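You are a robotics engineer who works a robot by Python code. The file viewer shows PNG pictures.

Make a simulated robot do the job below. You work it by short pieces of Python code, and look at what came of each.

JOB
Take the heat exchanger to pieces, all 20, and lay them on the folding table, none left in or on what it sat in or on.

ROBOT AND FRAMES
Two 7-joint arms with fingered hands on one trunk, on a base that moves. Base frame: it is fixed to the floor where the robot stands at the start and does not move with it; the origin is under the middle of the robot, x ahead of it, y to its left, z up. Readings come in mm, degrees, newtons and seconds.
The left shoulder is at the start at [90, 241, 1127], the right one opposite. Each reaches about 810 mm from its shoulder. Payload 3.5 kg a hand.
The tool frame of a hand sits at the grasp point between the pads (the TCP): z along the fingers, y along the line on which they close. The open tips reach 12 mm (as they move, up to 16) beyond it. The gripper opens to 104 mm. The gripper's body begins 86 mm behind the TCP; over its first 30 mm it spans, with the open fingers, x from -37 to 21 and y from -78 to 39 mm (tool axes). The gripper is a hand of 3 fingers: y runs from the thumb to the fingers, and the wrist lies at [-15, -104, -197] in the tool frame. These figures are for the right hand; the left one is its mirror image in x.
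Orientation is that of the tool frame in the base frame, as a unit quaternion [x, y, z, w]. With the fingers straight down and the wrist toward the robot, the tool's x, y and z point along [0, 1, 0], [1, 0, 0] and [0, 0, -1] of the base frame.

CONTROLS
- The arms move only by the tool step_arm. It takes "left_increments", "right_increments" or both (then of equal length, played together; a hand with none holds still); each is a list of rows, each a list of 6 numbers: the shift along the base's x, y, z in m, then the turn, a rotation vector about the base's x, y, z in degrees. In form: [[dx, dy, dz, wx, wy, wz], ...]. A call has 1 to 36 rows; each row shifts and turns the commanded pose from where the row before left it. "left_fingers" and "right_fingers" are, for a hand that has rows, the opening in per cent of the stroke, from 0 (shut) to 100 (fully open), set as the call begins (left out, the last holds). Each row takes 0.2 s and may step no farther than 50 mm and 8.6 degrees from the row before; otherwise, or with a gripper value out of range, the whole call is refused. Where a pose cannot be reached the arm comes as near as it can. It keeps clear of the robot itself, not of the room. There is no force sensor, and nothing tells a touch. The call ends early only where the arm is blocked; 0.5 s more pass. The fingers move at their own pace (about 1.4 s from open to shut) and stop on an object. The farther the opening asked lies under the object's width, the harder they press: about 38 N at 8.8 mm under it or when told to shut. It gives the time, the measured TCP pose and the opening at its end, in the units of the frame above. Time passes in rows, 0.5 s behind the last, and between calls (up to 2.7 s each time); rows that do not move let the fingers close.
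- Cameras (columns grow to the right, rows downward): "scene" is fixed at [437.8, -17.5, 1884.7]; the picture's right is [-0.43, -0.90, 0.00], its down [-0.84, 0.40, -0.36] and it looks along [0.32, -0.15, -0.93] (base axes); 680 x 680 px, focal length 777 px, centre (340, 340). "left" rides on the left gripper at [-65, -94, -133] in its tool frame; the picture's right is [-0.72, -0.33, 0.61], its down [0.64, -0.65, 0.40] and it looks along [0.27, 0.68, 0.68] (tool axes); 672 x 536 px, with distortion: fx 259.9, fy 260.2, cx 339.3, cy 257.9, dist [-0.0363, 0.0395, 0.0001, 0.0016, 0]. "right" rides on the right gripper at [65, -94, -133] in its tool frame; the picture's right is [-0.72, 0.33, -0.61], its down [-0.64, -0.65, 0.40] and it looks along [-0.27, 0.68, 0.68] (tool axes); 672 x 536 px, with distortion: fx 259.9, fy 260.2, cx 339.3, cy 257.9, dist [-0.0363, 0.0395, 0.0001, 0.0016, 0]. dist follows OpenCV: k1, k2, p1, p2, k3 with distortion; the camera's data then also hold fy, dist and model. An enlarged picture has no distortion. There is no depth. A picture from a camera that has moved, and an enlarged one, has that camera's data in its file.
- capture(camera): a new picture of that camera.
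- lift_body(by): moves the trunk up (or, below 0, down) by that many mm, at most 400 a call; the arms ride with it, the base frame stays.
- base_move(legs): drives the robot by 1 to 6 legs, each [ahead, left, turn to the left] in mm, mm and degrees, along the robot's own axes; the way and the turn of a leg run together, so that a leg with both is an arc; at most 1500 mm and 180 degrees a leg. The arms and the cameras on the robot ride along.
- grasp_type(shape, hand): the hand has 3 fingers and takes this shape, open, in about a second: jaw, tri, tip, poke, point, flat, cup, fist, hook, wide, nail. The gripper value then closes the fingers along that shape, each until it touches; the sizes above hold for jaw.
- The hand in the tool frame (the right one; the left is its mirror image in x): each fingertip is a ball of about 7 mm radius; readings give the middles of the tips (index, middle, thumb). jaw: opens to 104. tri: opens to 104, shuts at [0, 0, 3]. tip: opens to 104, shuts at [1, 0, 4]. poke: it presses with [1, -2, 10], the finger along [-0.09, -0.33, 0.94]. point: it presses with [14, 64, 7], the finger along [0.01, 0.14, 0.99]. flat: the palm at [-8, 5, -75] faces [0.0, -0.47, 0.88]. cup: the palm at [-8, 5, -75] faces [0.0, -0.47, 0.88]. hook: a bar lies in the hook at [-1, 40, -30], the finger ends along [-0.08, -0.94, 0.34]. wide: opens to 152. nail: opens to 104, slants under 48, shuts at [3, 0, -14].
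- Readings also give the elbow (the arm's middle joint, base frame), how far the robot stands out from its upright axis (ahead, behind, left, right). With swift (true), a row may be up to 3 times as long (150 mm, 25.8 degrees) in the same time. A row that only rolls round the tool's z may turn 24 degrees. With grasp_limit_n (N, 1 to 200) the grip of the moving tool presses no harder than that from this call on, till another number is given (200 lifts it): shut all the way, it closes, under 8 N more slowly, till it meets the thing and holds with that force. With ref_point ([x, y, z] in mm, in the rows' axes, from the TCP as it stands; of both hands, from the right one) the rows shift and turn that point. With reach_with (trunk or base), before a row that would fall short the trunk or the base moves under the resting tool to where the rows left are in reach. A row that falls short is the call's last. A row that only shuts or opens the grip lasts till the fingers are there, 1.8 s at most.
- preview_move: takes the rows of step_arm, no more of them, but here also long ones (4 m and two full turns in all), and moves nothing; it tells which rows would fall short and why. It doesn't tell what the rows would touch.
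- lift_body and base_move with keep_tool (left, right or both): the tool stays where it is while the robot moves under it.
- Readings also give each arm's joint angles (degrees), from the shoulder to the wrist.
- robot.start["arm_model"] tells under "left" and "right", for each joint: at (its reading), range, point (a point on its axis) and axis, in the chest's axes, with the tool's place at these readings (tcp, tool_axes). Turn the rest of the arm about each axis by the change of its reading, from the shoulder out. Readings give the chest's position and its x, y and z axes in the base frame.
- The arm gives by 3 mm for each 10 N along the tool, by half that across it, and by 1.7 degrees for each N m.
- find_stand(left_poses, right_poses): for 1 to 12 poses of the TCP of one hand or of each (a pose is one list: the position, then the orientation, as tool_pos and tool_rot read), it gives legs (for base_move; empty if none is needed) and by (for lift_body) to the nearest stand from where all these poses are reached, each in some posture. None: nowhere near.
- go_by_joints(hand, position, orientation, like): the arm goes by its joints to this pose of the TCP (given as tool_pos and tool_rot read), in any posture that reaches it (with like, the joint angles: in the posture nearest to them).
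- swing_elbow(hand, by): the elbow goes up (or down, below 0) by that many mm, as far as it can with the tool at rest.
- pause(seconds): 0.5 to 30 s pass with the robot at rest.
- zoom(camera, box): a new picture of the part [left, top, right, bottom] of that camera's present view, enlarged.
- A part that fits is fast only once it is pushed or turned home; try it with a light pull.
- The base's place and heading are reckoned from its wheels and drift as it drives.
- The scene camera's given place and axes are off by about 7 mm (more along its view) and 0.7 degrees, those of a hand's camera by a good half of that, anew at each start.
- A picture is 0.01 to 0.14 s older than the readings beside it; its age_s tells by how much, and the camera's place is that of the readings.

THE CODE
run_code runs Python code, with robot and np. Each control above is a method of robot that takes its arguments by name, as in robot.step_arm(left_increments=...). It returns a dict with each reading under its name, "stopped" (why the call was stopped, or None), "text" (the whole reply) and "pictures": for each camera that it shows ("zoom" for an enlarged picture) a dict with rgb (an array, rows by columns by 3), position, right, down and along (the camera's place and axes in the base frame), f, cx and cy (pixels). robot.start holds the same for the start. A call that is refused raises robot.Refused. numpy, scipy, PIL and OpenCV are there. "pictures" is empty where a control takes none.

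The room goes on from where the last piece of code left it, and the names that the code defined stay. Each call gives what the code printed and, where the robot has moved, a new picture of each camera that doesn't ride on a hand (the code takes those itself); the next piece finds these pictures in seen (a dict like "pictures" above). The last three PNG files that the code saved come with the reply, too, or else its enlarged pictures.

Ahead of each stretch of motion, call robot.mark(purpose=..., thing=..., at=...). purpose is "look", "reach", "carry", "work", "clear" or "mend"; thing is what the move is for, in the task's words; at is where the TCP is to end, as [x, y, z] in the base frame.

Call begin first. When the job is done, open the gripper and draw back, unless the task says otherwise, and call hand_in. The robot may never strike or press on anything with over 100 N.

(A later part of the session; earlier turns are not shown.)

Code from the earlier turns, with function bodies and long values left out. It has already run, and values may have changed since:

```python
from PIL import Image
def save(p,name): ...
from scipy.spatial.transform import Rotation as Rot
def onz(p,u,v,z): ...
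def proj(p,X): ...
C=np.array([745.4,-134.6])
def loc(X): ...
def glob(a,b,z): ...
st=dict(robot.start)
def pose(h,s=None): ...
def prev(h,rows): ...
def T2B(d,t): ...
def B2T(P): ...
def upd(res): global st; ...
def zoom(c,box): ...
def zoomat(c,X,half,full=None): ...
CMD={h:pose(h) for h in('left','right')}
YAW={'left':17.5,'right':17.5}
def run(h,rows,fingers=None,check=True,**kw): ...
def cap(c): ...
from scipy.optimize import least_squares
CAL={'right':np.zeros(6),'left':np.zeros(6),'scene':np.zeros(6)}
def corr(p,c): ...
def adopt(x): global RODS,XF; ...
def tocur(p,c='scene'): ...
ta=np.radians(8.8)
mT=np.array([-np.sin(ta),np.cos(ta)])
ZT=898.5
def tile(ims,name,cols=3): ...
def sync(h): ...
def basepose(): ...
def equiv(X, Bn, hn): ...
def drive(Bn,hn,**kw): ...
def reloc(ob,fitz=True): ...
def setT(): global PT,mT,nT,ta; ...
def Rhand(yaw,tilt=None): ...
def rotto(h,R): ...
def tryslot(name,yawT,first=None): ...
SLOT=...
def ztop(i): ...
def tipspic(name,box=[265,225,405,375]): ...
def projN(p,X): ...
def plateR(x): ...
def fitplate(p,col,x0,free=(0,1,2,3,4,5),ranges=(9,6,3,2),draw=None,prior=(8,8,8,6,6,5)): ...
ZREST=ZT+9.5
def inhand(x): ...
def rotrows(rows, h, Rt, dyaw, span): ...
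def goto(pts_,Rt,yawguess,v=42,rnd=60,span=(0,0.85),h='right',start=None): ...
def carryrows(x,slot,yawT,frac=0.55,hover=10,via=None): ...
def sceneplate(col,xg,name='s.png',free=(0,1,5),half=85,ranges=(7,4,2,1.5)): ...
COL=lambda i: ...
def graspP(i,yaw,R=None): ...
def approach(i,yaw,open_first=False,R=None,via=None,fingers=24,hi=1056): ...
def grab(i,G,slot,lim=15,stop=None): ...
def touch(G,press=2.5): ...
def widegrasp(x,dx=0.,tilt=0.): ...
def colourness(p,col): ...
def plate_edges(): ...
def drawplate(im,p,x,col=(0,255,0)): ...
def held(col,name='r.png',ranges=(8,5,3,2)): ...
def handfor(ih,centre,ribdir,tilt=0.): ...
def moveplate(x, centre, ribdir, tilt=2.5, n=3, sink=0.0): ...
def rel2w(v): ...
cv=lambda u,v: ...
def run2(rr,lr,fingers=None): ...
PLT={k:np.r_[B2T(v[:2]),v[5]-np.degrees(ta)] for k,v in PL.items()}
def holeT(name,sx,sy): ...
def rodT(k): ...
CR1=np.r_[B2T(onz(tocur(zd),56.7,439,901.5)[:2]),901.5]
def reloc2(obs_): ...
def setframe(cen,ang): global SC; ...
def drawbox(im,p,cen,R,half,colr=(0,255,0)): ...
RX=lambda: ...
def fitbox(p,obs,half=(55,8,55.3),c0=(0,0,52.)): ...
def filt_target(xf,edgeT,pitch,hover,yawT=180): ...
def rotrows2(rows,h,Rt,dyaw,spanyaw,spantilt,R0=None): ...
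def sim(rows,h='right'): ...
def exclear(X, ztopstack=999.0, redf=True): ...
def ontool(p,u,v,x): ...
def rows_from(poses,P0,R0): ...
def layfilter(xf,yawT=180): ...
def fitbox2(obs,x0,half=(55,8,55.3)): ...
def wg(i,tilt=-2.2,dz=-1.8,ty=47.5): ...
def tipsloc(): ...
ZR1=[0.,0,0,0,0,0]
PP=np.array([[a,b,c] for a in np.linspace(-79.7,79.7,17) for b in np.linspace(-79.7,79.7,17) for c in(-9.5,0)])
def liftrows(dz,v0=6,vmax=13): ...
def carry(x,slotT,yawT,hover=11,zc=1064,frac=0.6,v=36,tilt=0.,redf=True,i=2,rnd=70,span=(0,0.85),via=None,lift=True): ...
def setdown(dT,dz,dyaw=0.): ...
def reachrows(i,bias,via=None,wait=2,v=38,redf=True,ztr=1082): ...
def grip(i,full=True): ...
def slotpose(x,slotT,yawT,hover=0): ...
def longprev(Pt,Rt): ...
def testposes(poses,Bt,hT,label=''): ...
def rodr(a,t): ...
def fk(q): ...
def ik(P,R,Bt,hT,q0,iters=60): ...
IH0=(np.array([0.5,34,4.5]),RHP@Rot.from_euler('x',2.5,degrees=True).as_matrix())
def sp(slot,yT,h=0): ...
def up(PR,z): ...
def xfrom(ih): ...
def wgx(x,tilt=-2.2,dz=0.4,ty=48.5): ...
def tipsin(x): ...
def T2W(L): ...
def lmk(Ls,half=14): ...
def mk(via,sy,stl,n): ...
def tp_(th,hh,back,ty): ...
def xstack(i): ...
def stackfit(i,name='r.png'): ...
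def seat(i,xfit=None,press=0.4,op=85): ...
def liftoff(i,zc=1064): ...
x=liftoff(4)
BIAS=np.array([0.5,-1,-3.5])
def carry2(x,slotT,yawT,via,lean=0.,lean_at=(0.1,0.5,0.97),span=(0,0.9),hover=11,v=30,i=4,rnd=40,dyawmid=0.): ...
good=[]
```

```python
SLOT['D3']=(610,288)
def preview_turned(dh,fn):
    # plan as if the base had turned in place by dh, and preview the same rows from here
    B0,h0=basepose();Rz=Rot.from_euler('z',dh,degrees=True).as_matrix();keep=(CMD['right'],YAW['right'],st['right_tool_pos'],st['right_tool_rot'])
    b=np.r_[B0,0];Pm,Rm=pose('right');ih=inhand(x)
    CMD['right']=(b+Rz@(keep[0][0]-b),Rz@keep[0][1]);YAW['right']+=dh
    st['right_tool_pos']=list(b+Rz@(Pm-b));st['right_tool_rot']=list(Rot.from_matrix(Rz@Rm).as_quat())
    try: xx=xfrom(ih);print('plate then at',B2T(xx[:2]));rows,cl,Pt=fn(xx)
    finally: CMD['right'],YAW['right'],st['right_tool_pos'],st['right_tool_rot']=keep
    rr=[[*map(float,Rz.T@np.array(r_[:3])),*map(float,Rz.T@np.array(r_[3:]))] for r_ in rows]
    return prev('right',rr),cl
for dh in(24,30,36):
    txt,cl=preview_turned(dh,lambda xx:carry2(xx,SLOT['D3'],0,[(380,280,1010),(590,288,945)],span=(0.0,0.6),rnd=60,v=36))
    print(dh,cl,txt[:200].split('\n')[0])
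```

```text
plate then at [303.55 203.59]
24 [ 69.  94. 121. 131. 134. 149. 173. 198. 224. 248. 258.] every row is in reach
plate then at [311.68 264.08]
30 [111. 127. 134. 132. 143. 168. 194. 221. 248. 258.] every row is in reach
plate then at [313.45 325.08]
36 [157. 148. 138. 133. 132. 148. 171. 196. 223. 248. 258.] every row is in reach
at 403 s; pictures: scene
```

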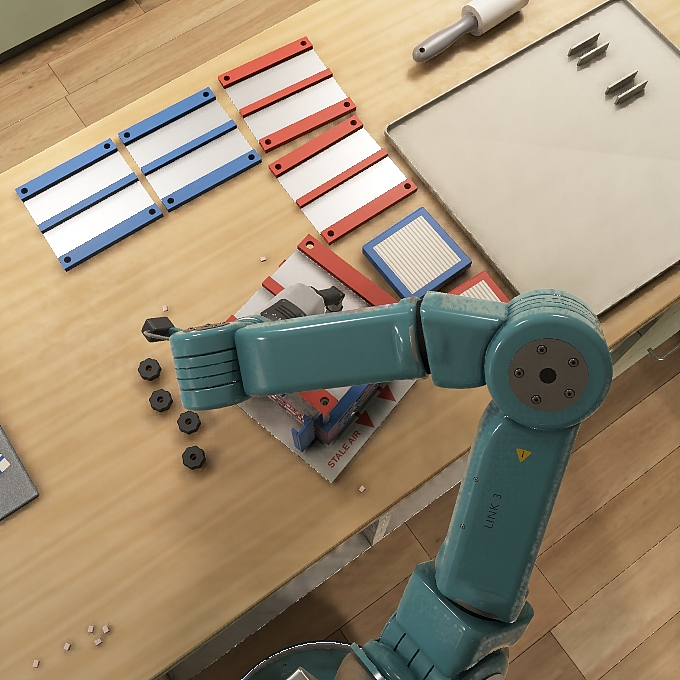

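```python
ih=inhand(x)
robot.mark(purpose='carry',thing='plate 5 to the table',at=[float(a) for a in sp(SLOT['D3'],0)[0]])
B0,h0=basepose();HOME=(B0.copy(),h0);drive(B0,h0+25)
BIAS=pose('right')[0]-CMD['right'][0]
x=xfrom(ih);xs=sceneplate('red',x,ranges=(12,7,4,2),half=100);print('expected',B2T(x[:2]),(x[5]-np.degrees(ta)+45)%90-45,st['right_opening'])
save(zoom('right',[300,235,370,291]),'z.png')
off=B2T(xs[:2])-B2T(x[:2]);print(off)
assert 80<st['right_opening']<86 and np.linalg.norm(off)<14
dth=np.degrees(off[1]/570)
rows,cl,Pt=carry2(x,(610-off[0],287-off[1]*880/570),-dth,[(380,275,1000),(592,283,942)],span=(0.0,0.6),rnd=60,v=36,hover=13)
run('right',rows)
x=held('red');xg=x.copy();xg[:2]+=off[1]*880/570*mT;xs=sceneplate('red',xg)
```

```text
t 404.7 base [246.6, 112.1, 39.4] T [-271.21  315.38] R err [ 2.42 -5.34 -4.83] L err [ 5.28 -2.43  0.6 ]
scene: T [305.25 218.73] z 1064.6 rot 41.6 (67, 73)
expected [307.   211.53] 40.96160951216848 84.3
[-1.75  7.2 ]
t=407.5 right pos [1088.6  197.8  924. ] err [ 2.8  -4.94 -3.96] rot err [ 0.38  0.21 -0.83] yaw 8.7 open 81.9 q [-61.1, 143.2, 42.3, 52.7, -89.0, 44.3, -125.3]
plate [1125.51  201.98  917.54    4.18   -0.41   97.24] inl (90, 104) in tool [-0.03 36.84  8.03] tilt(tool) [-0.9  4.1] dyaw 0.4 open 81.9
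scene: T [609.38 285.4 ] z 917.5 rot -0.4 (27, 29)
at 408 s; pictures: scene, z.png, r.png, s.png
```

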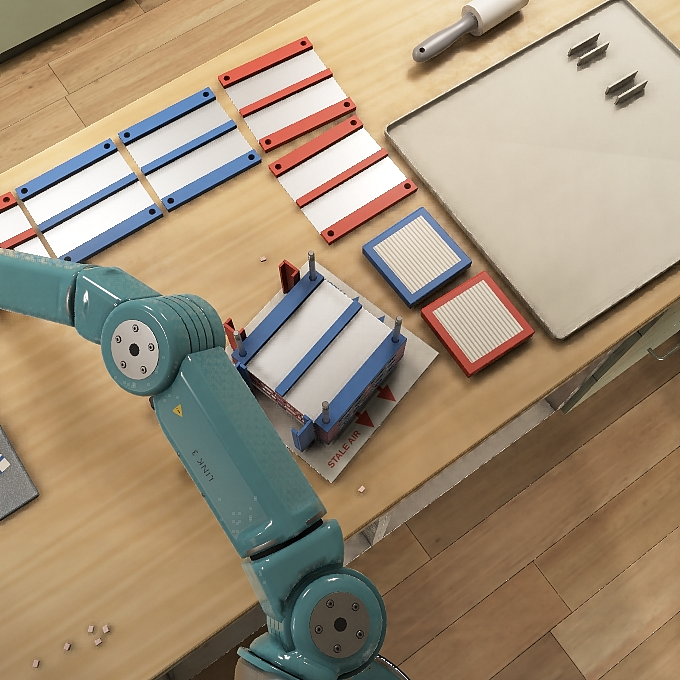

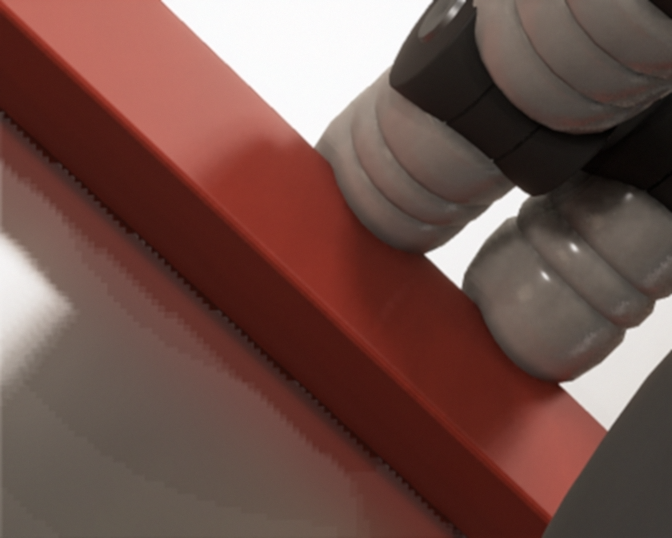

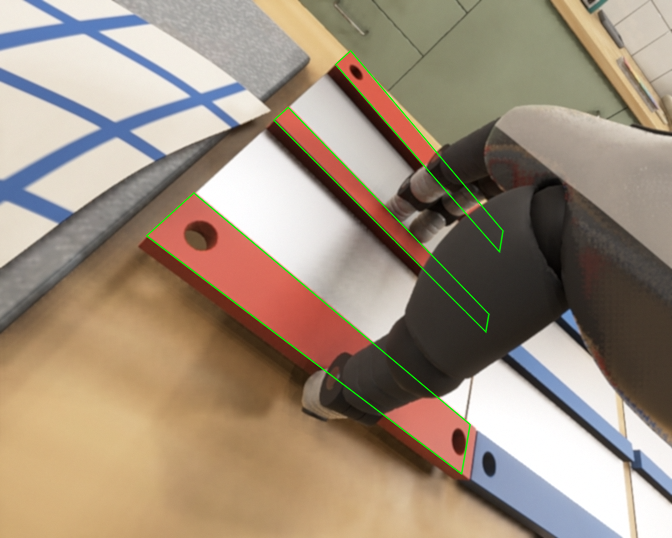

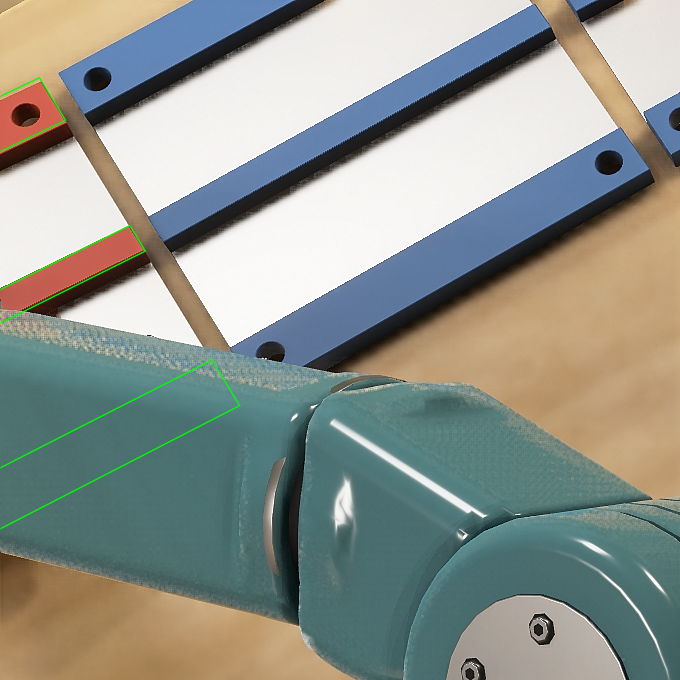

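```python
ph=corr(zoom('right',[130,115,470,470]),CAL['right'])
for nm,uv,zz in[('mat bottom',(0,333),0),('mat bottom',(150,205),0),('mat bottom',(309,66),0),('mat top',(309,58),10),('mat top',(0,303),10),('cloth',(270,112),10),('cloth',(270,112),16),('cloth',(270,112),22),('C2 hole',(488,463),9.5),('C2 corner',(478,432),9.5)]:
    print(nm,zz,B2T(onz(ph,*uv,ZT+zz)))
print(holeT('C2',1,1))
for a in(-79.7,79.7):
    for b in(-79.7,79.7): X=x[:3]+plateR(x)@np.array([a,b,-9.5]);print(B2T(X),X[2]-ZT)
save(zoom('right',[190,140,310,260]),'z.png')
```

```text
mat bottom 0 [498.95 366.96]
mat bottom 0 [554.36 366.24]
mat bottom 0 [689.17 365.93]
mat top 10 [680.69 367.7 ]
mat top 10 [502.95 370.84]
cloth 10 [624.54 360.56]
cloth 16 [618.16 359.85]
cloth 22 [611.77 359.14]
C2 hole 9.5 [542.26 178.44]
C2 corner 9.5 [552.36 188.03]
[541.52 188.62 908.  ]
[689.68 195.48] 5.160250903671454
[530.34 198.81] 2.5683178095204084
[692.81 354.45] 16.554695309498243
[533.47 357.77] 13.962762215347198
at 408 s; pictures: z.png
```

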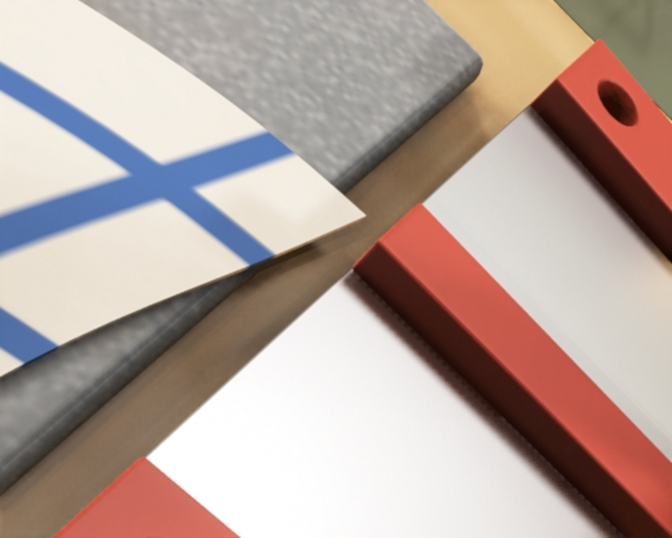

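```python
rows=moveplate(x,np.r_[T2B(611,274.5),ZREST+1.0],np.degrees(ta)+90-0.4,tilt=0.8,n=3,sink=0.5);print(np.round(np.array(rows)*[1000,1000,1000,1,1,1],1))
run('right',rows)
x=held('red');save(zoom('right',[190,140,310,260]),'z.png')
for a in(-79.7,79.7):
    for b in(-79.7,79.7): X=x[:3]+plateR(x)@np.array([a,b,-9.5]);print(B2T(X),X[2]-ZT)
```

```text
[[ 0.  -0.7 -2.2 -2.1  0.6  0.4]
 [ 0.  -0.7 -2.2 -2.1  0.6  0.4]
 [ 0.   0.  -3.6  0.   0.   0. ]]
t=408.4 right pos [1086.9  197.5  915.5] err [ 1.09 -3.77 -4.5 ] rot err [ 0.28 -0.07 -0.99] yaw 9.4 open 82.4 q [-63.0, 145.8, 42.1, 49.1, -87.6, 46.8, -129.0]
plate [1125.12  200.43  907.86   -0.56    0.26   96.96] inl (84, 100) in tool [-1.31 38.14  8.42] tilt(tool) [ 0.33 -0.52] dyaw -0.6 open 82.4
[688.41 192.72] 0.14085066035784166
[529.06 196.72] 1.038300935040752
[692.41 352.06] -1.3090224269494684
[533.06 356.07] -0.4115721522664444
at 408 s; pictures: scene, r.png, z.png
```

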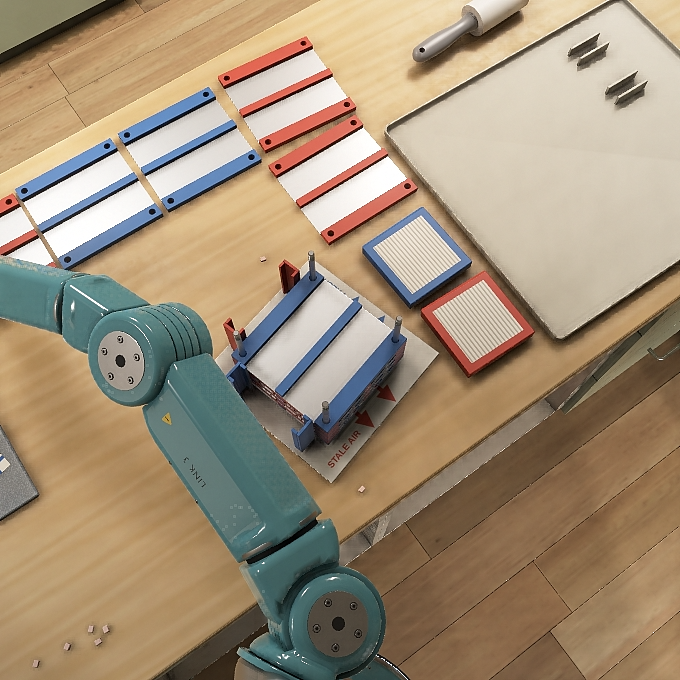

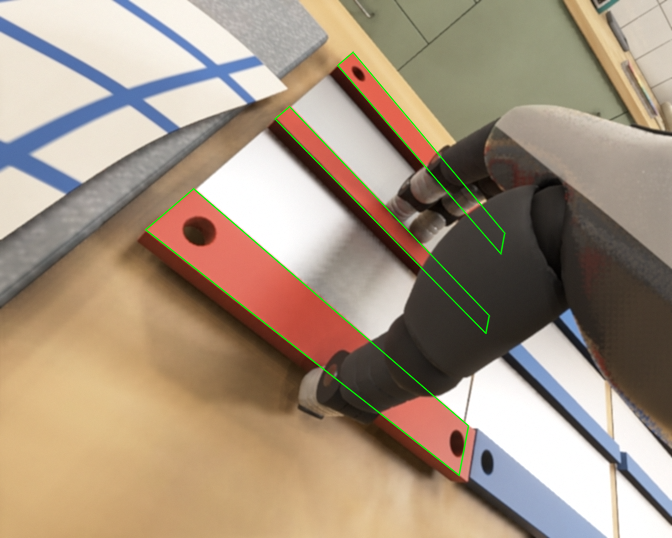

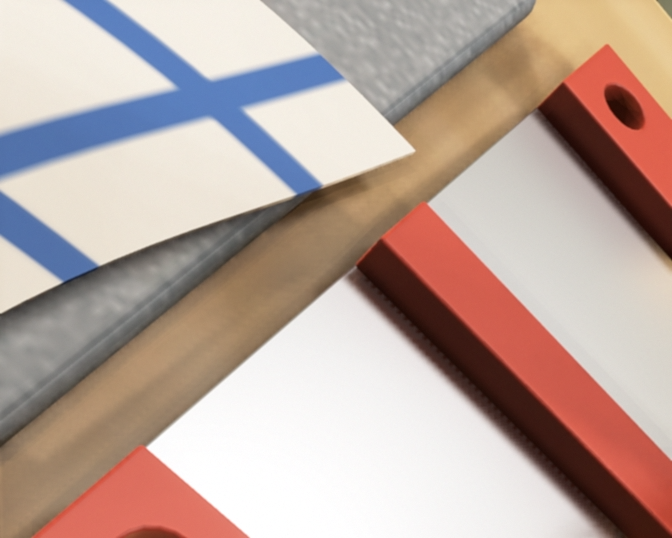

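```python
run('right',[[0,0,-0.002,0,0,0],[0,0,-0.0012,0,0,0]])
Bn,hn=HOME;B0,h0=basepose()
Wg=wgx(xstack(5));W0=np.r_[Wg[0][:2],1125.]
W=equiv(W0,Bn,hn);RW=Rot.from_euler('z',h0-hn,degrees=True).as_matrix()@Wg[1];print(B2T(W))
P=CMD['right'][0]
robot.mark(purpose='clear',thing='plate 5',at=[float(a) for a in W])
rows=[ZR1]*2+[[0,0,0.008,0,0,0]]+goto([P+[0,0,50]+(W-P)*0.08,W],RW,XF[3]+h0-hn,v=44,rnd=60,start=P+[0,0,8],span=(0.3,1))
print(len(rows),prev('right',rows))
run('right',rows,fingers=92)
xs=sceneplate('red',np.r_[T2B(609,284),ZREST,0,0,np.degrees(ta)+90])
robot.mark(purpose='reach',thing='plate 6 of the heat exchanger',at=[float(a) for a in W0])
drive(Bn,hn)
print(st['right_joint angles'])
```

```text
t=409.1 right pos [1088.5  197.   911.8] err [ 2.69 -4.27 -5.  ] rot err [ 0.4  -0.62 -0.8 ] yaw 9.4 open 82.1 q [-63.7, 146.1, 42.0, 48.4, -87.8, 46.2, -128.8]
[274.68 194.98]
13 every row is in reach
right fingertips at the last pose, as now bent (base frame): [[833.0, 107.0, 1118.0], [846.0, 96.0, 1118.0], [773.0, 33.0, 1115.0]]
t=413.1 right pos [ 804.8   68.4 1119.5] err [ 0.58 -4.31 -5.5 ] rot err [ 0.18  0.15 -0.53] yaw 50.3 open 94.9 q [8.0, 89.4, 44.8, 122.5, -83.6, 89.3, -155.1]
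scene: T [609.14 284.44] z 908.0 rot -1.2 (64, 69)
t 415.1 base [251.5, 106.5, 14.0] T [-267.18  309.12] R err [-1.78  3.16 -4.6 ] L err [-4.24  0.28  0.3 ]
[8.0, 89.4, 44.7, 122.4, -83.5, 89.4, -155.1]
at 415 s; pictures: scene, s.png
```

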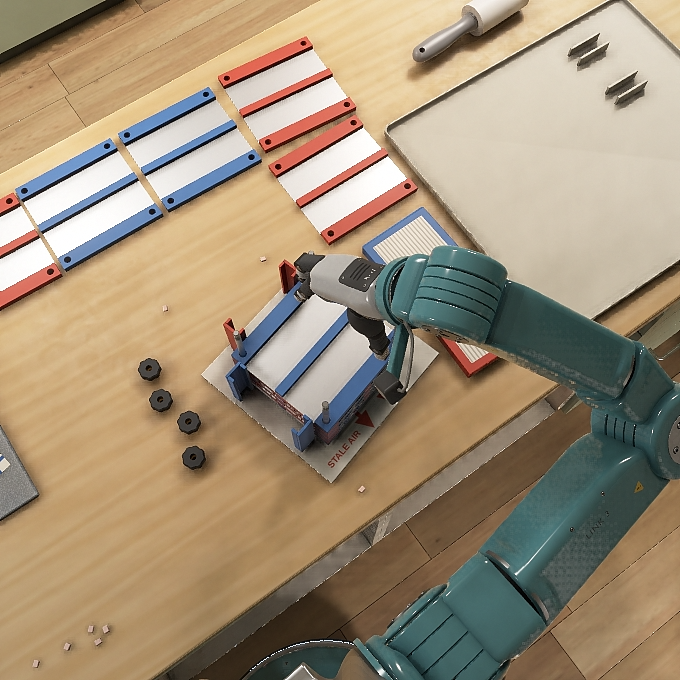

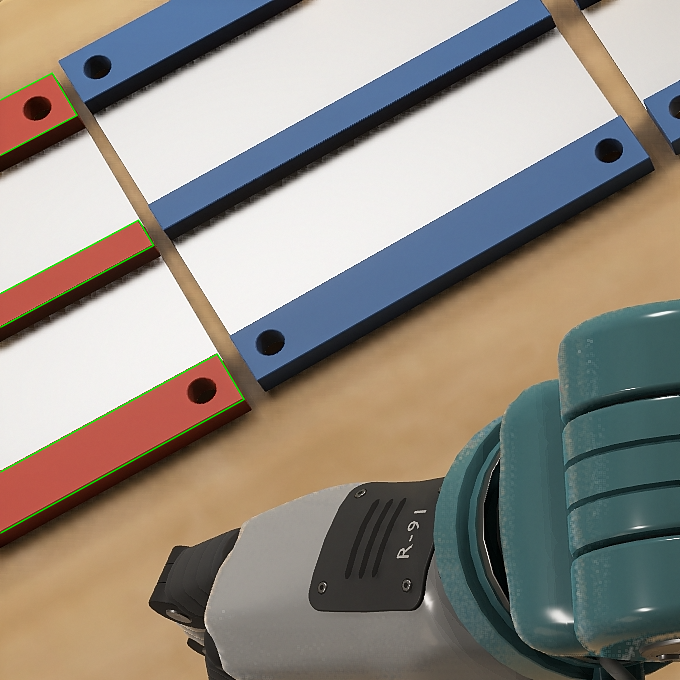

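```python
PLT['D3']=np.array([609.1,284.4,88.8])
RT={(a,b):np.r_[B2T(glob(a,b,0)),1041.] for a in(-69,69) for b in(-69,69)}
Ls=[RT[(69,69)],RT[(-69,69)],RT[(-69,-69)],RT[(69,-69)],holeT('D3',1,1),CR1]
pc=corr(cap('right'),CAL['right']);print([proj(pc,T2W(L)) for L in Ls])
Ls=[L for L in Ls if 25<proj(pc,T2W(L))[0]<647 and 20<proj(pc,T2W(L))[1]<516]
zs_=lmk(Ls,half=18)
```

```text
[array([270.3 , 211.69]), array([175.15, 315.12]), array([321.94, 408.79]), array([360.83, 289.3 ]), array([248.61,  97.23]), array([274.61, 208.14])]
[ 256.98   65.26 1041.  ] [333.97 266.  ]
[ 124.34   27.18 1041.  ] [331.2  270.67]
[ 162.42 -105.46 1041.  ] [336.02 265.74]
[ 295.06  -67.38 1041.  ] [339.89 271.8 ]
[541.56 354.83 908.  ] [337.12 271.18]
[402.69 111.39 901.5 ] [338.74 271.23]
at 415 s; pictures: z.png
```

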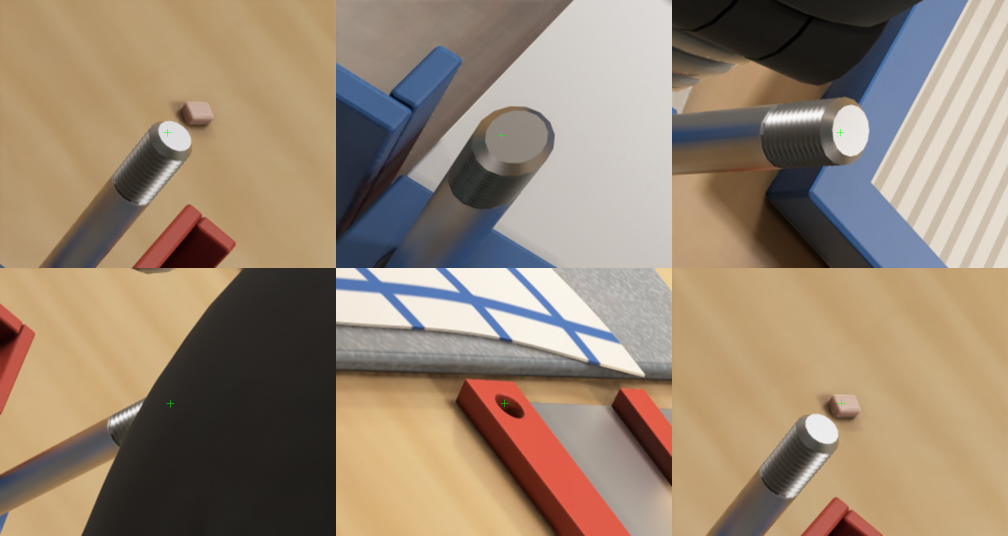

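```python
cen,ang=reloc2([(zs_[0],(346,270),Ls[0],1.),(zs_[1],(362,272),Ls[1],1.),(zs_[2],(356,262),Ls[2],1.),(zs_[4],(348,276),Ls[4],2.),(zs_[5],(346,270),Ls[5],2.)])
setframe(cen,ang)
G,Rg,yw=wgx(xstack(5),ty=48.);top=np.r_[G[:2],1112.]
q=st['right_joint angles'];like=[142,86,q[0]+q[2]-142,*q[3:]]
for f_ in np.linspace(0,1,5): print(fk(np.array(q)*(1-f_)+np.array(like)*f_)[0])
robot.mark(purpose='reach',thing='plate 6 of the heat exchanger',at=[float(a) for a in G])
res=upd(robot.go_by_joints(hand='right',position=[float(a) for a in top],orientation=[float(a) for a in Rot.from_matrix(Rg).as_quat()],like=[float(a) for a in like]))
print(st['clock'],st['right_joint angles'],pose('right')[0]-top,np.degrees(Rot.from_matrix(pose('right')[1]@Rg.T).as_rotvec()))
CMD['right']=(top.copy(),Rg.copy());YAW['right']=yw
```

```text
frame [ 772.51 -150.28] 24.419861817470974 dz 0.07525230197013409 was [ 771.34 -149.56] 24.416625732636344 res [ 0.29 -0.   -0.08 -0.05 -0.17 -0.03 -0.25 -0.07  0.12  0.26  0.05]
[ 331.92 -384.83   51.37]
[ 334.09 -380.47   50.14]
[ 337.09 -373.08   51.37]
[ 338.81 -367.34   55.16]
[ 337.62 -368.08   60.27]
419.3 [7.5, 88.8, 43.9, 123.5, -84.8, 88.2, -155.3] [-0.43 -0.57 -0.9 ] [ 0.14 -0.17 -0.18]
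at 419 s; pictures: scene
```

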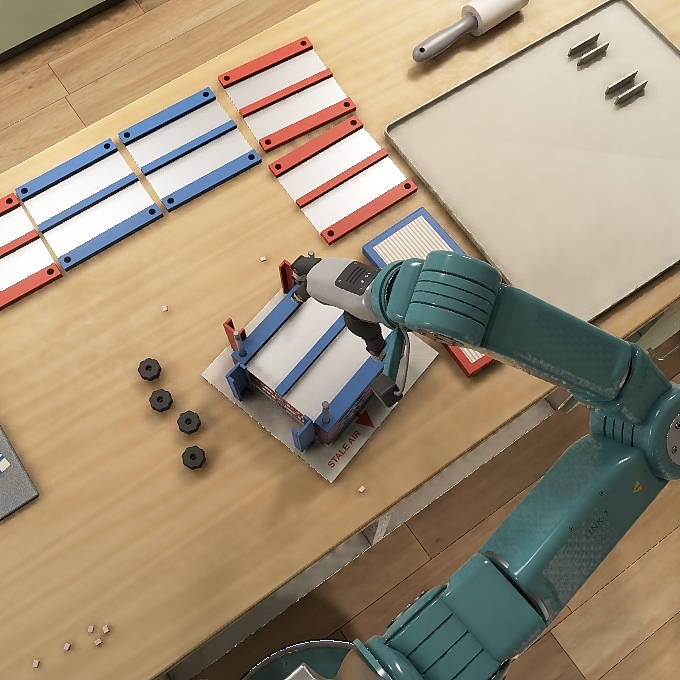

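```python
print(res['text'])
i=5;xk=xstack(i)
down=[[0,0,(G[2]-1112)/5000,0,0,0]]*5;upr=[[0,0,(1066-G[2])/4000,0,0,0]]*4
def prev_from(pre,fn):
    keep=(CMD['right'],YAW['right'],st['right_tool_pos'],st['right_tool_rot'])
    P_,R_=sim(pre)[-1];CMD['right']=(P_,R_);st['right_tool_pos']=list(P_);st['right_tool_rot']=list(Rot.from_matrix(R_).as_quat())
    try: rows,cl,Pt=fn(xfrom(IH0))
    finally: CMD['right'],YAW['right'],st['right_tool_pos'],st['right_tool_rot']=keep
    return prev('right',pre+rows),cl
BIAS=np.zeros(3);SLOT['C1']=(440,122)
for nm,yT,via in[('D2',0,[(300,200,1074),(432,284,960)]),('C1',0,[(400,110,1074),(440,122,960)]),('B1',-90,[(432,-30,1074),(440,-41,950)]),('R2',0,[(150,230,1074),(92,348,960)])]:
    txt,cl=prev_from(down+upr,lambda xx:carry2(xx,SLOT[nm],yT,via,span=(0.0,0.85),rnd=60,v=34,i=5))
    print(nm,cl,txt[:230].split('\n')[0])
```

```text
clock: 419.3
left_tool_pos: [521.8, 782.7, 1280.1]
left_tool_rot: [0.31, 0.951, -0.001, 0.001]
left_opening: 103.2
left_shape: jaw
left_fingertips: [[-5.7, 57.6, 2.5], [10.9, 58.9, 4.4], [0.3, -59.2, 2.4]]
left_joint angles: [153.8, 65.7, -87.1, 65.6, 64.0, -113.2, 23.2]
left_elbow: [299.4, 640.8, 1249.6]
right_tool_pos: [739.3, -163.1, 1111.1]
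right_tool_rot: [0.543, 0.84, 0.018, 0.011]
right_opening: 94.9
right_shape: jaw
right_fingertips: [[4.8, 53.8, 4.4], [-10.9, 56.1, 3.8], [-1.4, -56.5, 2.4]]
right_joint angles: [7.5, 88.8, 43.9, 123.5, -84.8, 88.2, -155.3]
right_elbow: [491.0, -391.5, 1140.0]
trunk travel left (down, up): [-227.0, 527.0]
robot x, y, heading: [251.5, 106.5, 13.9]
stands out: [488.0, 240.0, 652.0, 607.0]
chest position: [317.3, 125.1, 1132.6]
chest axes: [[0.9514, 0.2397, -0.1933], [-0.2443, 0.9697, 0.0], [0.1874, 0.0472, 0.9811]]
D2 [ 13.  15.  16.  18.  19.  21.  32.  50.  60.  72.  94. 102. 106. 112. 114.] right hand would fall short: row 20, 21, 22, 23 (row 20: joint 1, 2 at its end (1 is at the shoulder); short by 12.0 mm and 0.0 degrees; another posture of the arm reaches the last pose; with reach_with the robot looks for a place
C1 [13. 15. 16. 18. 19. 25. 43. 54. 45. 49. 55. 51. 48.] every row is in reach
B1 [13. 14. 15. 17. 18. 19. 21. 34. 52. 48. 36. 32. 28. 20. 10.] every row is in reach
R2 [ 13.  14.  16.  17.  19.  30.  57.  80.  92. 106. 125. 147. 167. 177. 178.] right hand would fall short: row 23, 24 (row 23: the arm would meet the robot's body; short by 24.0 mm and 0.0 degrees; the last pose is in reach with the trunk moved by 200.0 mm; with reach_with the robot looks for a place from w
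at 419 s; pictures: scene
```

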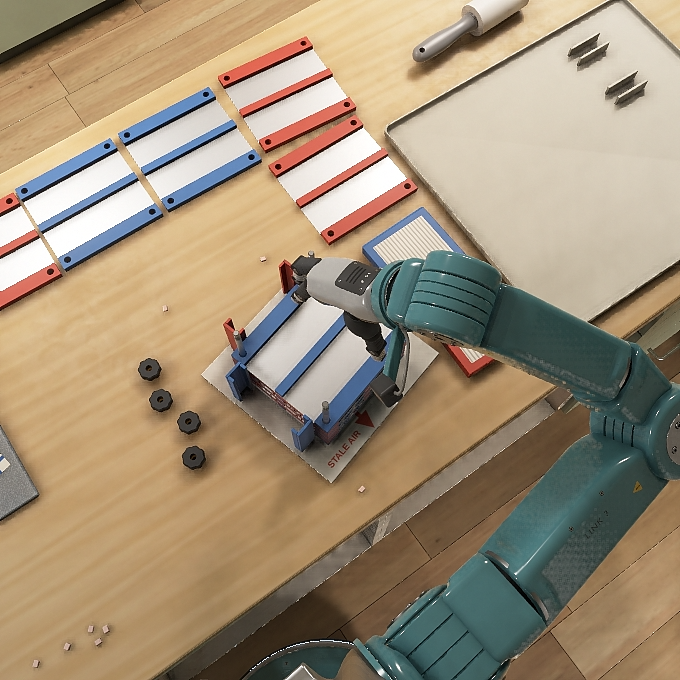

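```python
def descend(i,bias):
    G,Rg,yw=wgx(xstack(i),ty=48.)
    rows=goto([G-bias+[0,0,12]],Rg,yw,v=34,span=(0,0.5))+[[0,0,-0.008,0,0,0]]
    run('right',rows,fingers=92)
def squeeze(i):
    xk=xstack(i)
    print(tipsin(xk));xf_=stackfit(i,'r0.png')
    dd=plateR(xk).T@(xf_[:3]-xk[:3]);dd=np.clip(dd*0.6,-1.5,1.5);xk[:3]+=plateR(xk)@np.r_[dd[:2],0]
    assert tipsin(xk)[2][1]>86.0,'thumb over the edge'
    seat(i,xk,press=0.9)
    G=pose('right')[0]
    robot.mark(purpose='work',thing='plate %d: lift it off the rods'%(i+1),at=[float(G[0]),float(G[1]),1066.])
    run('right',[ZR1]*3,fingers=0,grasp_limit_n=20);print(tipsin(xk),'TCP over top %.1f'%(pose('right')[0][2]-xk[2]),st['right_fingertips'])
    save(zoom('right',[300,235,370,291]),'z.png')
descend(5,np.array([0,0,-0.5]))
squeeze(5)
```

```text
t=421.3 right pos [ 738.4 -162.8  978. ] err [-1.33 -0.27  0.55] rot err [ 0.14 -0.17 -0.18] yaw 24.4 open 94.9 q [-2.0, 66.8, 37.5, 134.8, -106.2, 85.3, -159.7]
[array([  7.3, -17.7,   5.4]), array([ -8.4, -19.9,   6.1]), array([ 1.5, 92.6,  2.7])]
stack fit off [0.34 1.61 0.  ] 0.15 (61, 82)
seat 0.5249999999999999 0.8500000000000014 -5.945489462199589 [-0.14  0.17  0.18]
t=422.4 right pos [ 737.4 -161.4  973.2] err [-1.34  1.    1.69] rot err [ 0.17 -0.33  0.15] yaw 24.6 open 90.3 q [-2.6, 65.7, 37.4, 135.1, -106.9, 84.9, -160.6]
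[array([  9.9, -13.1,  -0.9]), array([ -6.7, -12.6,   1. ]), array([ 3.8, 84.3, -3.4])] TCP over top 2.7
t=423.2 right pos [ 737.4 -161.7  972.2] err [-1.34  0.7   0.69] rot err [ 0.14 -0.59  0.15] yaw 24.6 open 88.8 q [-2.6, 65.6, 37.5, 135.1, -107.0, 84.8, -160.7]
[array([ 10.3, -11.7,  -1.7]), array([ -7. , -11.5,  -0.2]), array([ 3.5, 84.4, -4.6])] TCP over top 1.7 [[6.1, 47.2, 5.7], [-11.2, 47.0, 4.2], [-0.1, -48.9, 3.9]]
at 423 s; pictures: scene, r0.png, z.png
```

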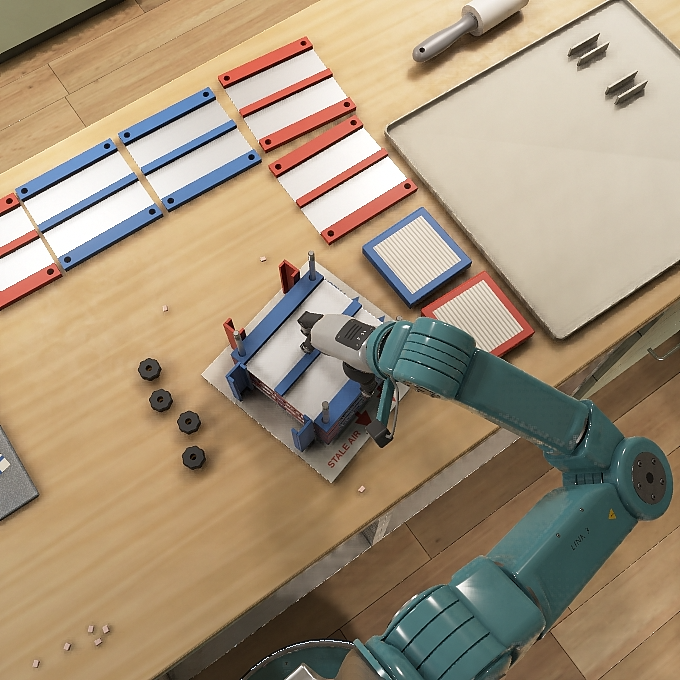

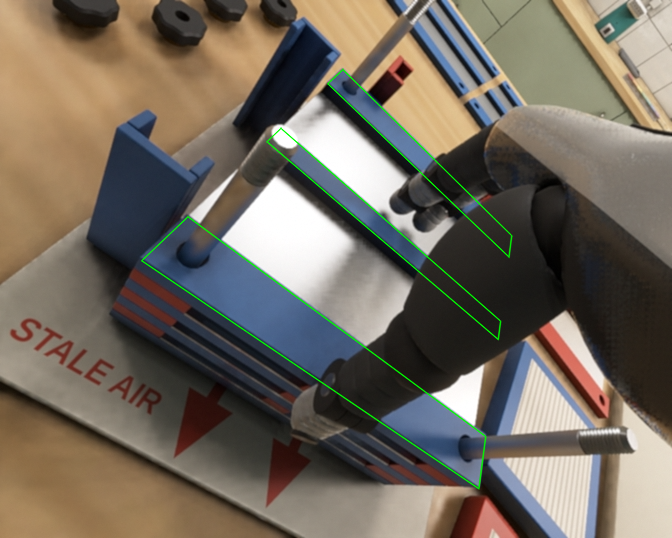

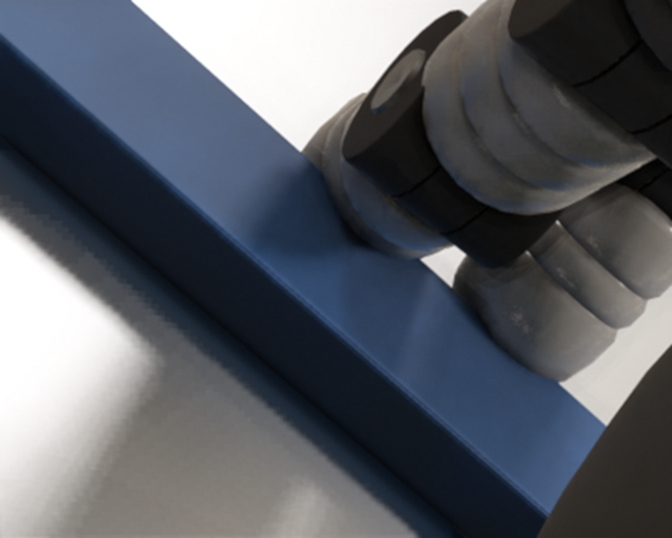

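```python
import shutil;shutil.copy('z.png','z0.png')
x=liftoff(5)
BIAS=pose('right')[0]-CMD['right'][0]
good=[]
for lean in(0,4):
    rows,cl,Pt=carry2(x,SLOT['B1'],-90,[(432,-30,1074+lean),(440,-41,950)],lean=lean,span=(0.0,0.85),lean_at=(0.1,0.55,0.97),rnd=[60,20],v=34,i=5)
    txt=prev('right',rows);print(lean,cl,txt[:200].split('\n')[0])
    if 'every row' in txt: good.append(rows)
tile([np.asarray(Image.open('z0.png')),np.asarray(Image.open('z.png'))],'z.png',2)
```

```text
t=425.9 right pos [ 734.  -164.3 1066.7] err [-4.74 -1.9  -0.31] rot err [-0.15  0.01  0.15] yaw 24.6 open 57.4 q [7.0, 80.3, 41.0, 128.8, -91.3, 89.3, -156.2]
[[5.4, 31.8, 7.7], [-10.9, 38.4, 4.4], [-1.1, -40.8, 4.0]]
plate [ 776.64 -151.34 1045.63    0.7    14.    114.75] inl (78, 91) in tool [-6.03 43.33 22.71] tilt(tool) [12.42  6.49] dyaw 0.0 open 57.4
0 [ 0.  0.  0.  1.  6.  9. 12. 21. 41. 58. 48. 37. 32. 29. 20. 10.] right hand would fall short: row 12, 13, 14 (row 12: the arm is stretched; short by 3.0 mm and 1.0 degrees; the last pose is in reach with the trunk moved by -100.0 mm; with reach_with the robot looks
4 [ 0.  0.  0.  4.  8. 11. 12. 22. 43. 57. 48. 38. 33. 29. 20. 10.] right hand would fall short: row 13, 14 (row 13: the arm is stretched; short by 21.0 mm and 6.0 degrees; the last pose is in reach with the trunk moved by -100.0 mm; with reach_with the robot looks fo
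at 428 s; pictures: scene, z0.png, r.png, z.png
```

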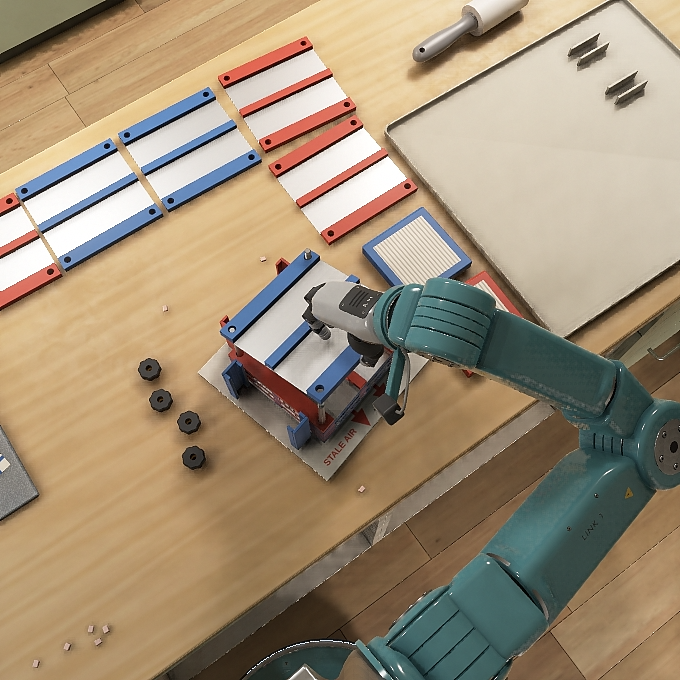

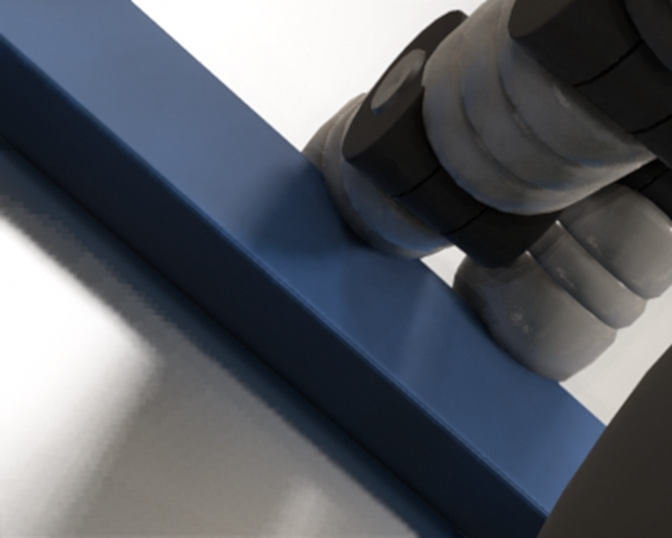

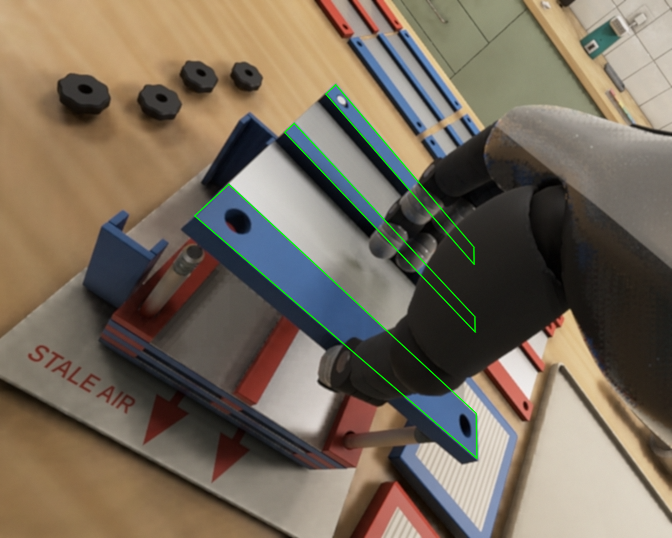

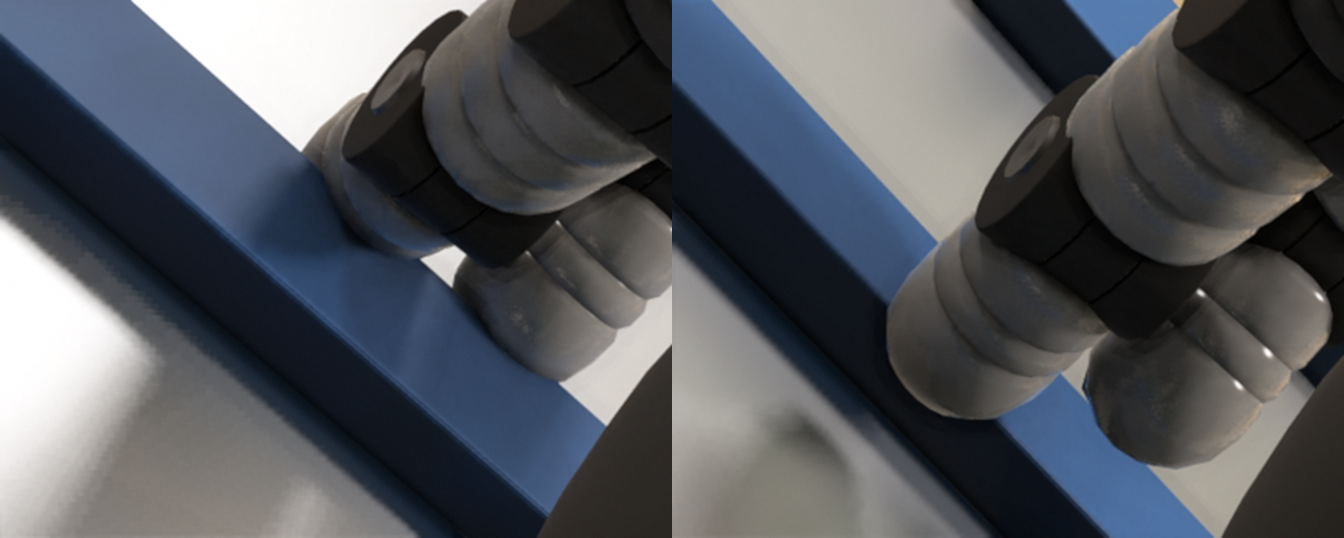

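```python
ph=zoom('right',[130,115,470,470]);save(ph,'r.png');ph=corr(ph,CAL['right'])
zs=zoomat('scene',np.r_[C,1020],100);save(zs,'s.png');zs=tocur(zs)
save(cap('right'),'r2.png')
```

```text
at 431 s; pictures: r.png, s.png, r2.png
```

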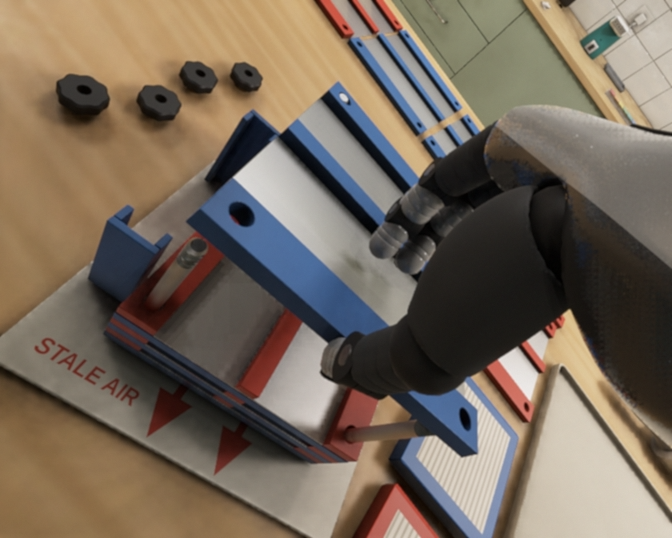

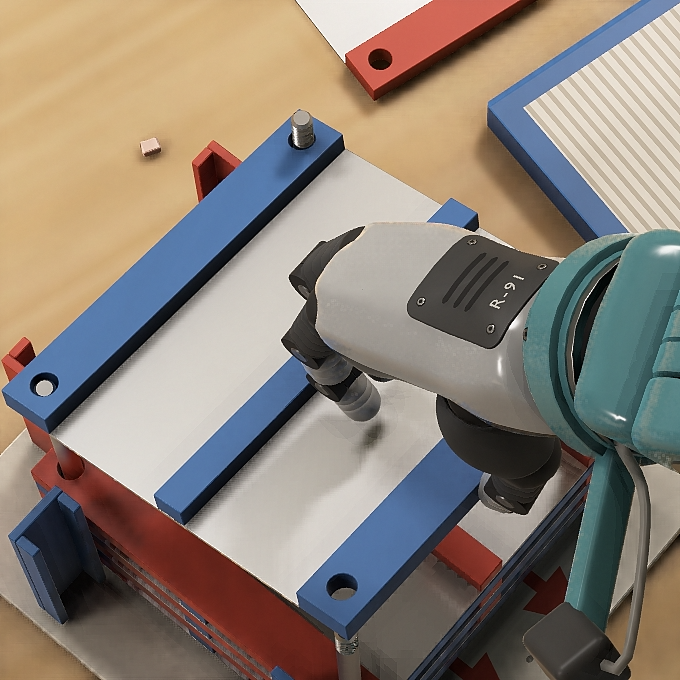

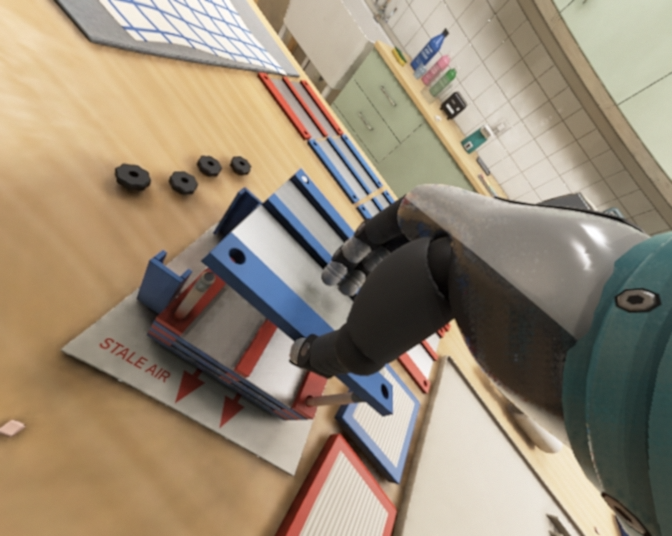

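```python
robot.mark(purpose='mend',thing='plate 6: let it settle on the rods',at=[float(a) for a in CMD['right'][0]])
run('right',[[0,0,-0.002,0,0,0],ZR1,ZR1],fingers=92,check=False)
ph=zoom('right',[130,115,470,470]);save(ph,'r.png');ph=corr(ph,CAL['right'])
zs=zoomat('scene',np.r_[C,1020],100);save(zs,'s.png');zs=tocur(zs)
```

```text
t=432.3 right pos [ 738.4 -160.5 1064.2] err [-0.34  1.9  -0.81] rot err [-0.02 -0.21  0.15] yaw 24.6 open 95.3 q [6.8, 80.5, 40.4, 128.9, -91.9, 88.3, -155.9]
at 432 s; pictures: scene, r.png, s.png
```

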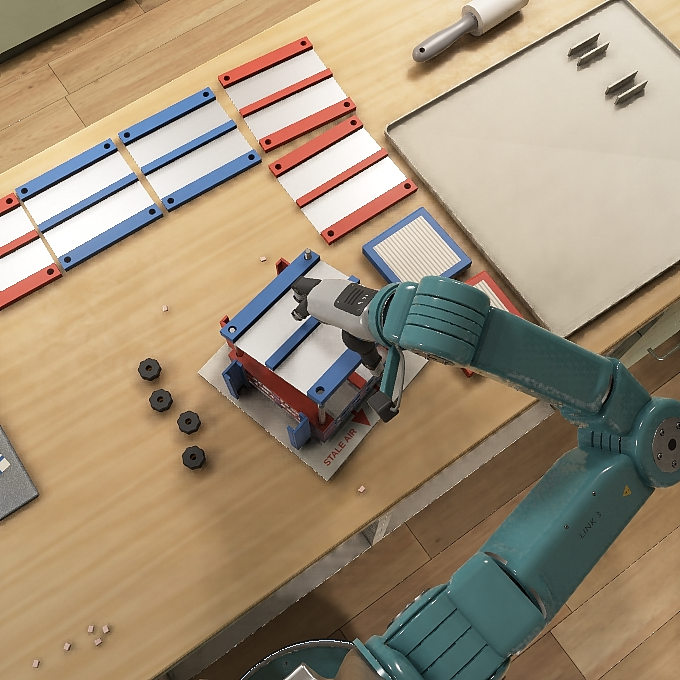

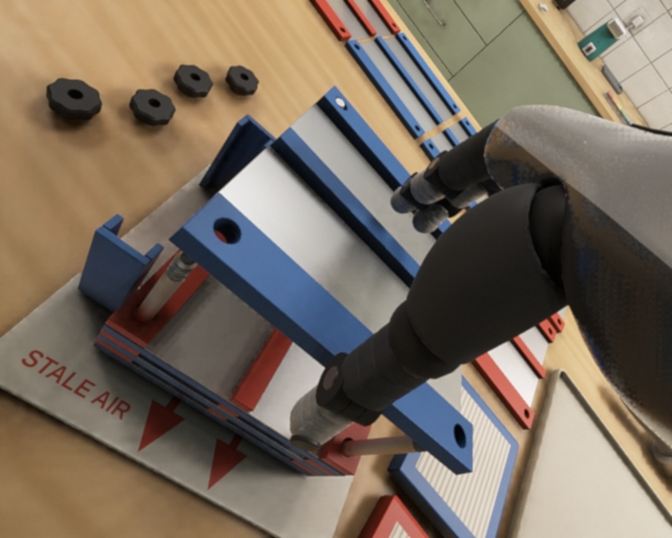

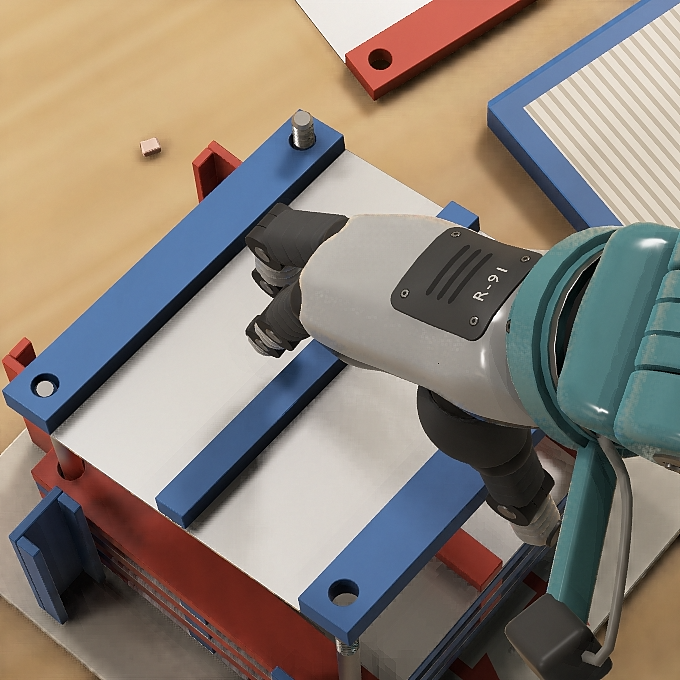

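```python
def fitholes(obs,x0):
    def f(x): return np.concatenate([(proj(p_,x[:3]+plateR(x)@np.array(L))-np.array(uv))*w for p_,L,uv,w in obs])
    s=least_squares(f,x0);print(s.x,s.fun);return s.x
# plate axes: x along the ribs (to the left), y toward the thumb
obs=[(zs,(-69,-69,0),(302,140),1),(zs,(69,-69,0),(44,386),1),(zs,(69,69,0),(343,593),1),(ph,(69,-69,0),(342,104),1),(ph,(69,69,0),(227,230),1),(ph,(-69,69,0),(460,434),1),(ph,(79.7,79.7,0),(169,239),1),(ph,(-79.7,79.7,0),(470,465),1),(ph,(79.7,-79.7,0),(335,86),1)]
xp=fitholes(obs,np.r_[C,1045,0,10,XF[3]+90]);xp2=fitholes(obs[3:],xp)
for x_ in(xp,xp2):
    print([loc(x_[:3]+plateR(x_)@np.array([a,b,0])).round(1) for a in(-69,69) for b in(-69,69)], 'tilt in plate axes',Rot.from_euler('z',-x_[5],degrees=True).apply(np.r_[x_[3:5],0]))
print('rod tops',loc(onz(zs,302,119,1041)),loc(onz(zs,44,388,1041)))
print('rod feet',loc(onz(ph,146,312,ztop(6))),loc(onz(ph,348,447,ztop(6))))
z1=zoom('right',[205,265,265,313]);z2=zoom('right',[375,355,455,419]);tile([np.asarray(z1['rgb']).astype(np.uint8),np.asarray(z2['rgb']).astype(np.uint8)],'z.png',2)
```

```text
[ 780.15 -148.47 1043.45    1.2    11.51  114.9 ] [-1.43 -5.03  1.19  1.5   3.51  5.14 -2.23  0.11 -4.12  3.82 -3.12 -1.16  9.11 -7.78 -0.44  3.45 -1.78 -0.28]
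[ 780.96 -148.47 1044.32    0.37    9.44  114.75] [-0.32 -0.57 -6.84  5.92 -1.16 -2.3   6.02 -4.79  1.57  2.38  0.14 -0.87]
[array([  75.6,  -69. , 1024.5]), array([ -60.3,  -71.3, 1048.2]), array([  75.7,   68.3, 1038.7]), array([ -60.2,   65.9, 1062.4])] tilt in plate axes [ 9.94 -5.93  0.  ]
[array([  76.7,  -69.9, 1029.1]), array([ -59.8,  -71.4, 1049.3]), array([  76.7,   67.7, 1039.4]), array([ -59.8,   66.2, 1059.6])] tilt in plate axes [ 8.42 -4.29  0.  ]
rod tops [  73.43  -68.14 1041.  ] [  75.08   69.2  1041.  ]
rod feet [-62.7   69.16 960.98] [-63.75 -69.56 960.98]
at 432 s; pictures: z.png
```

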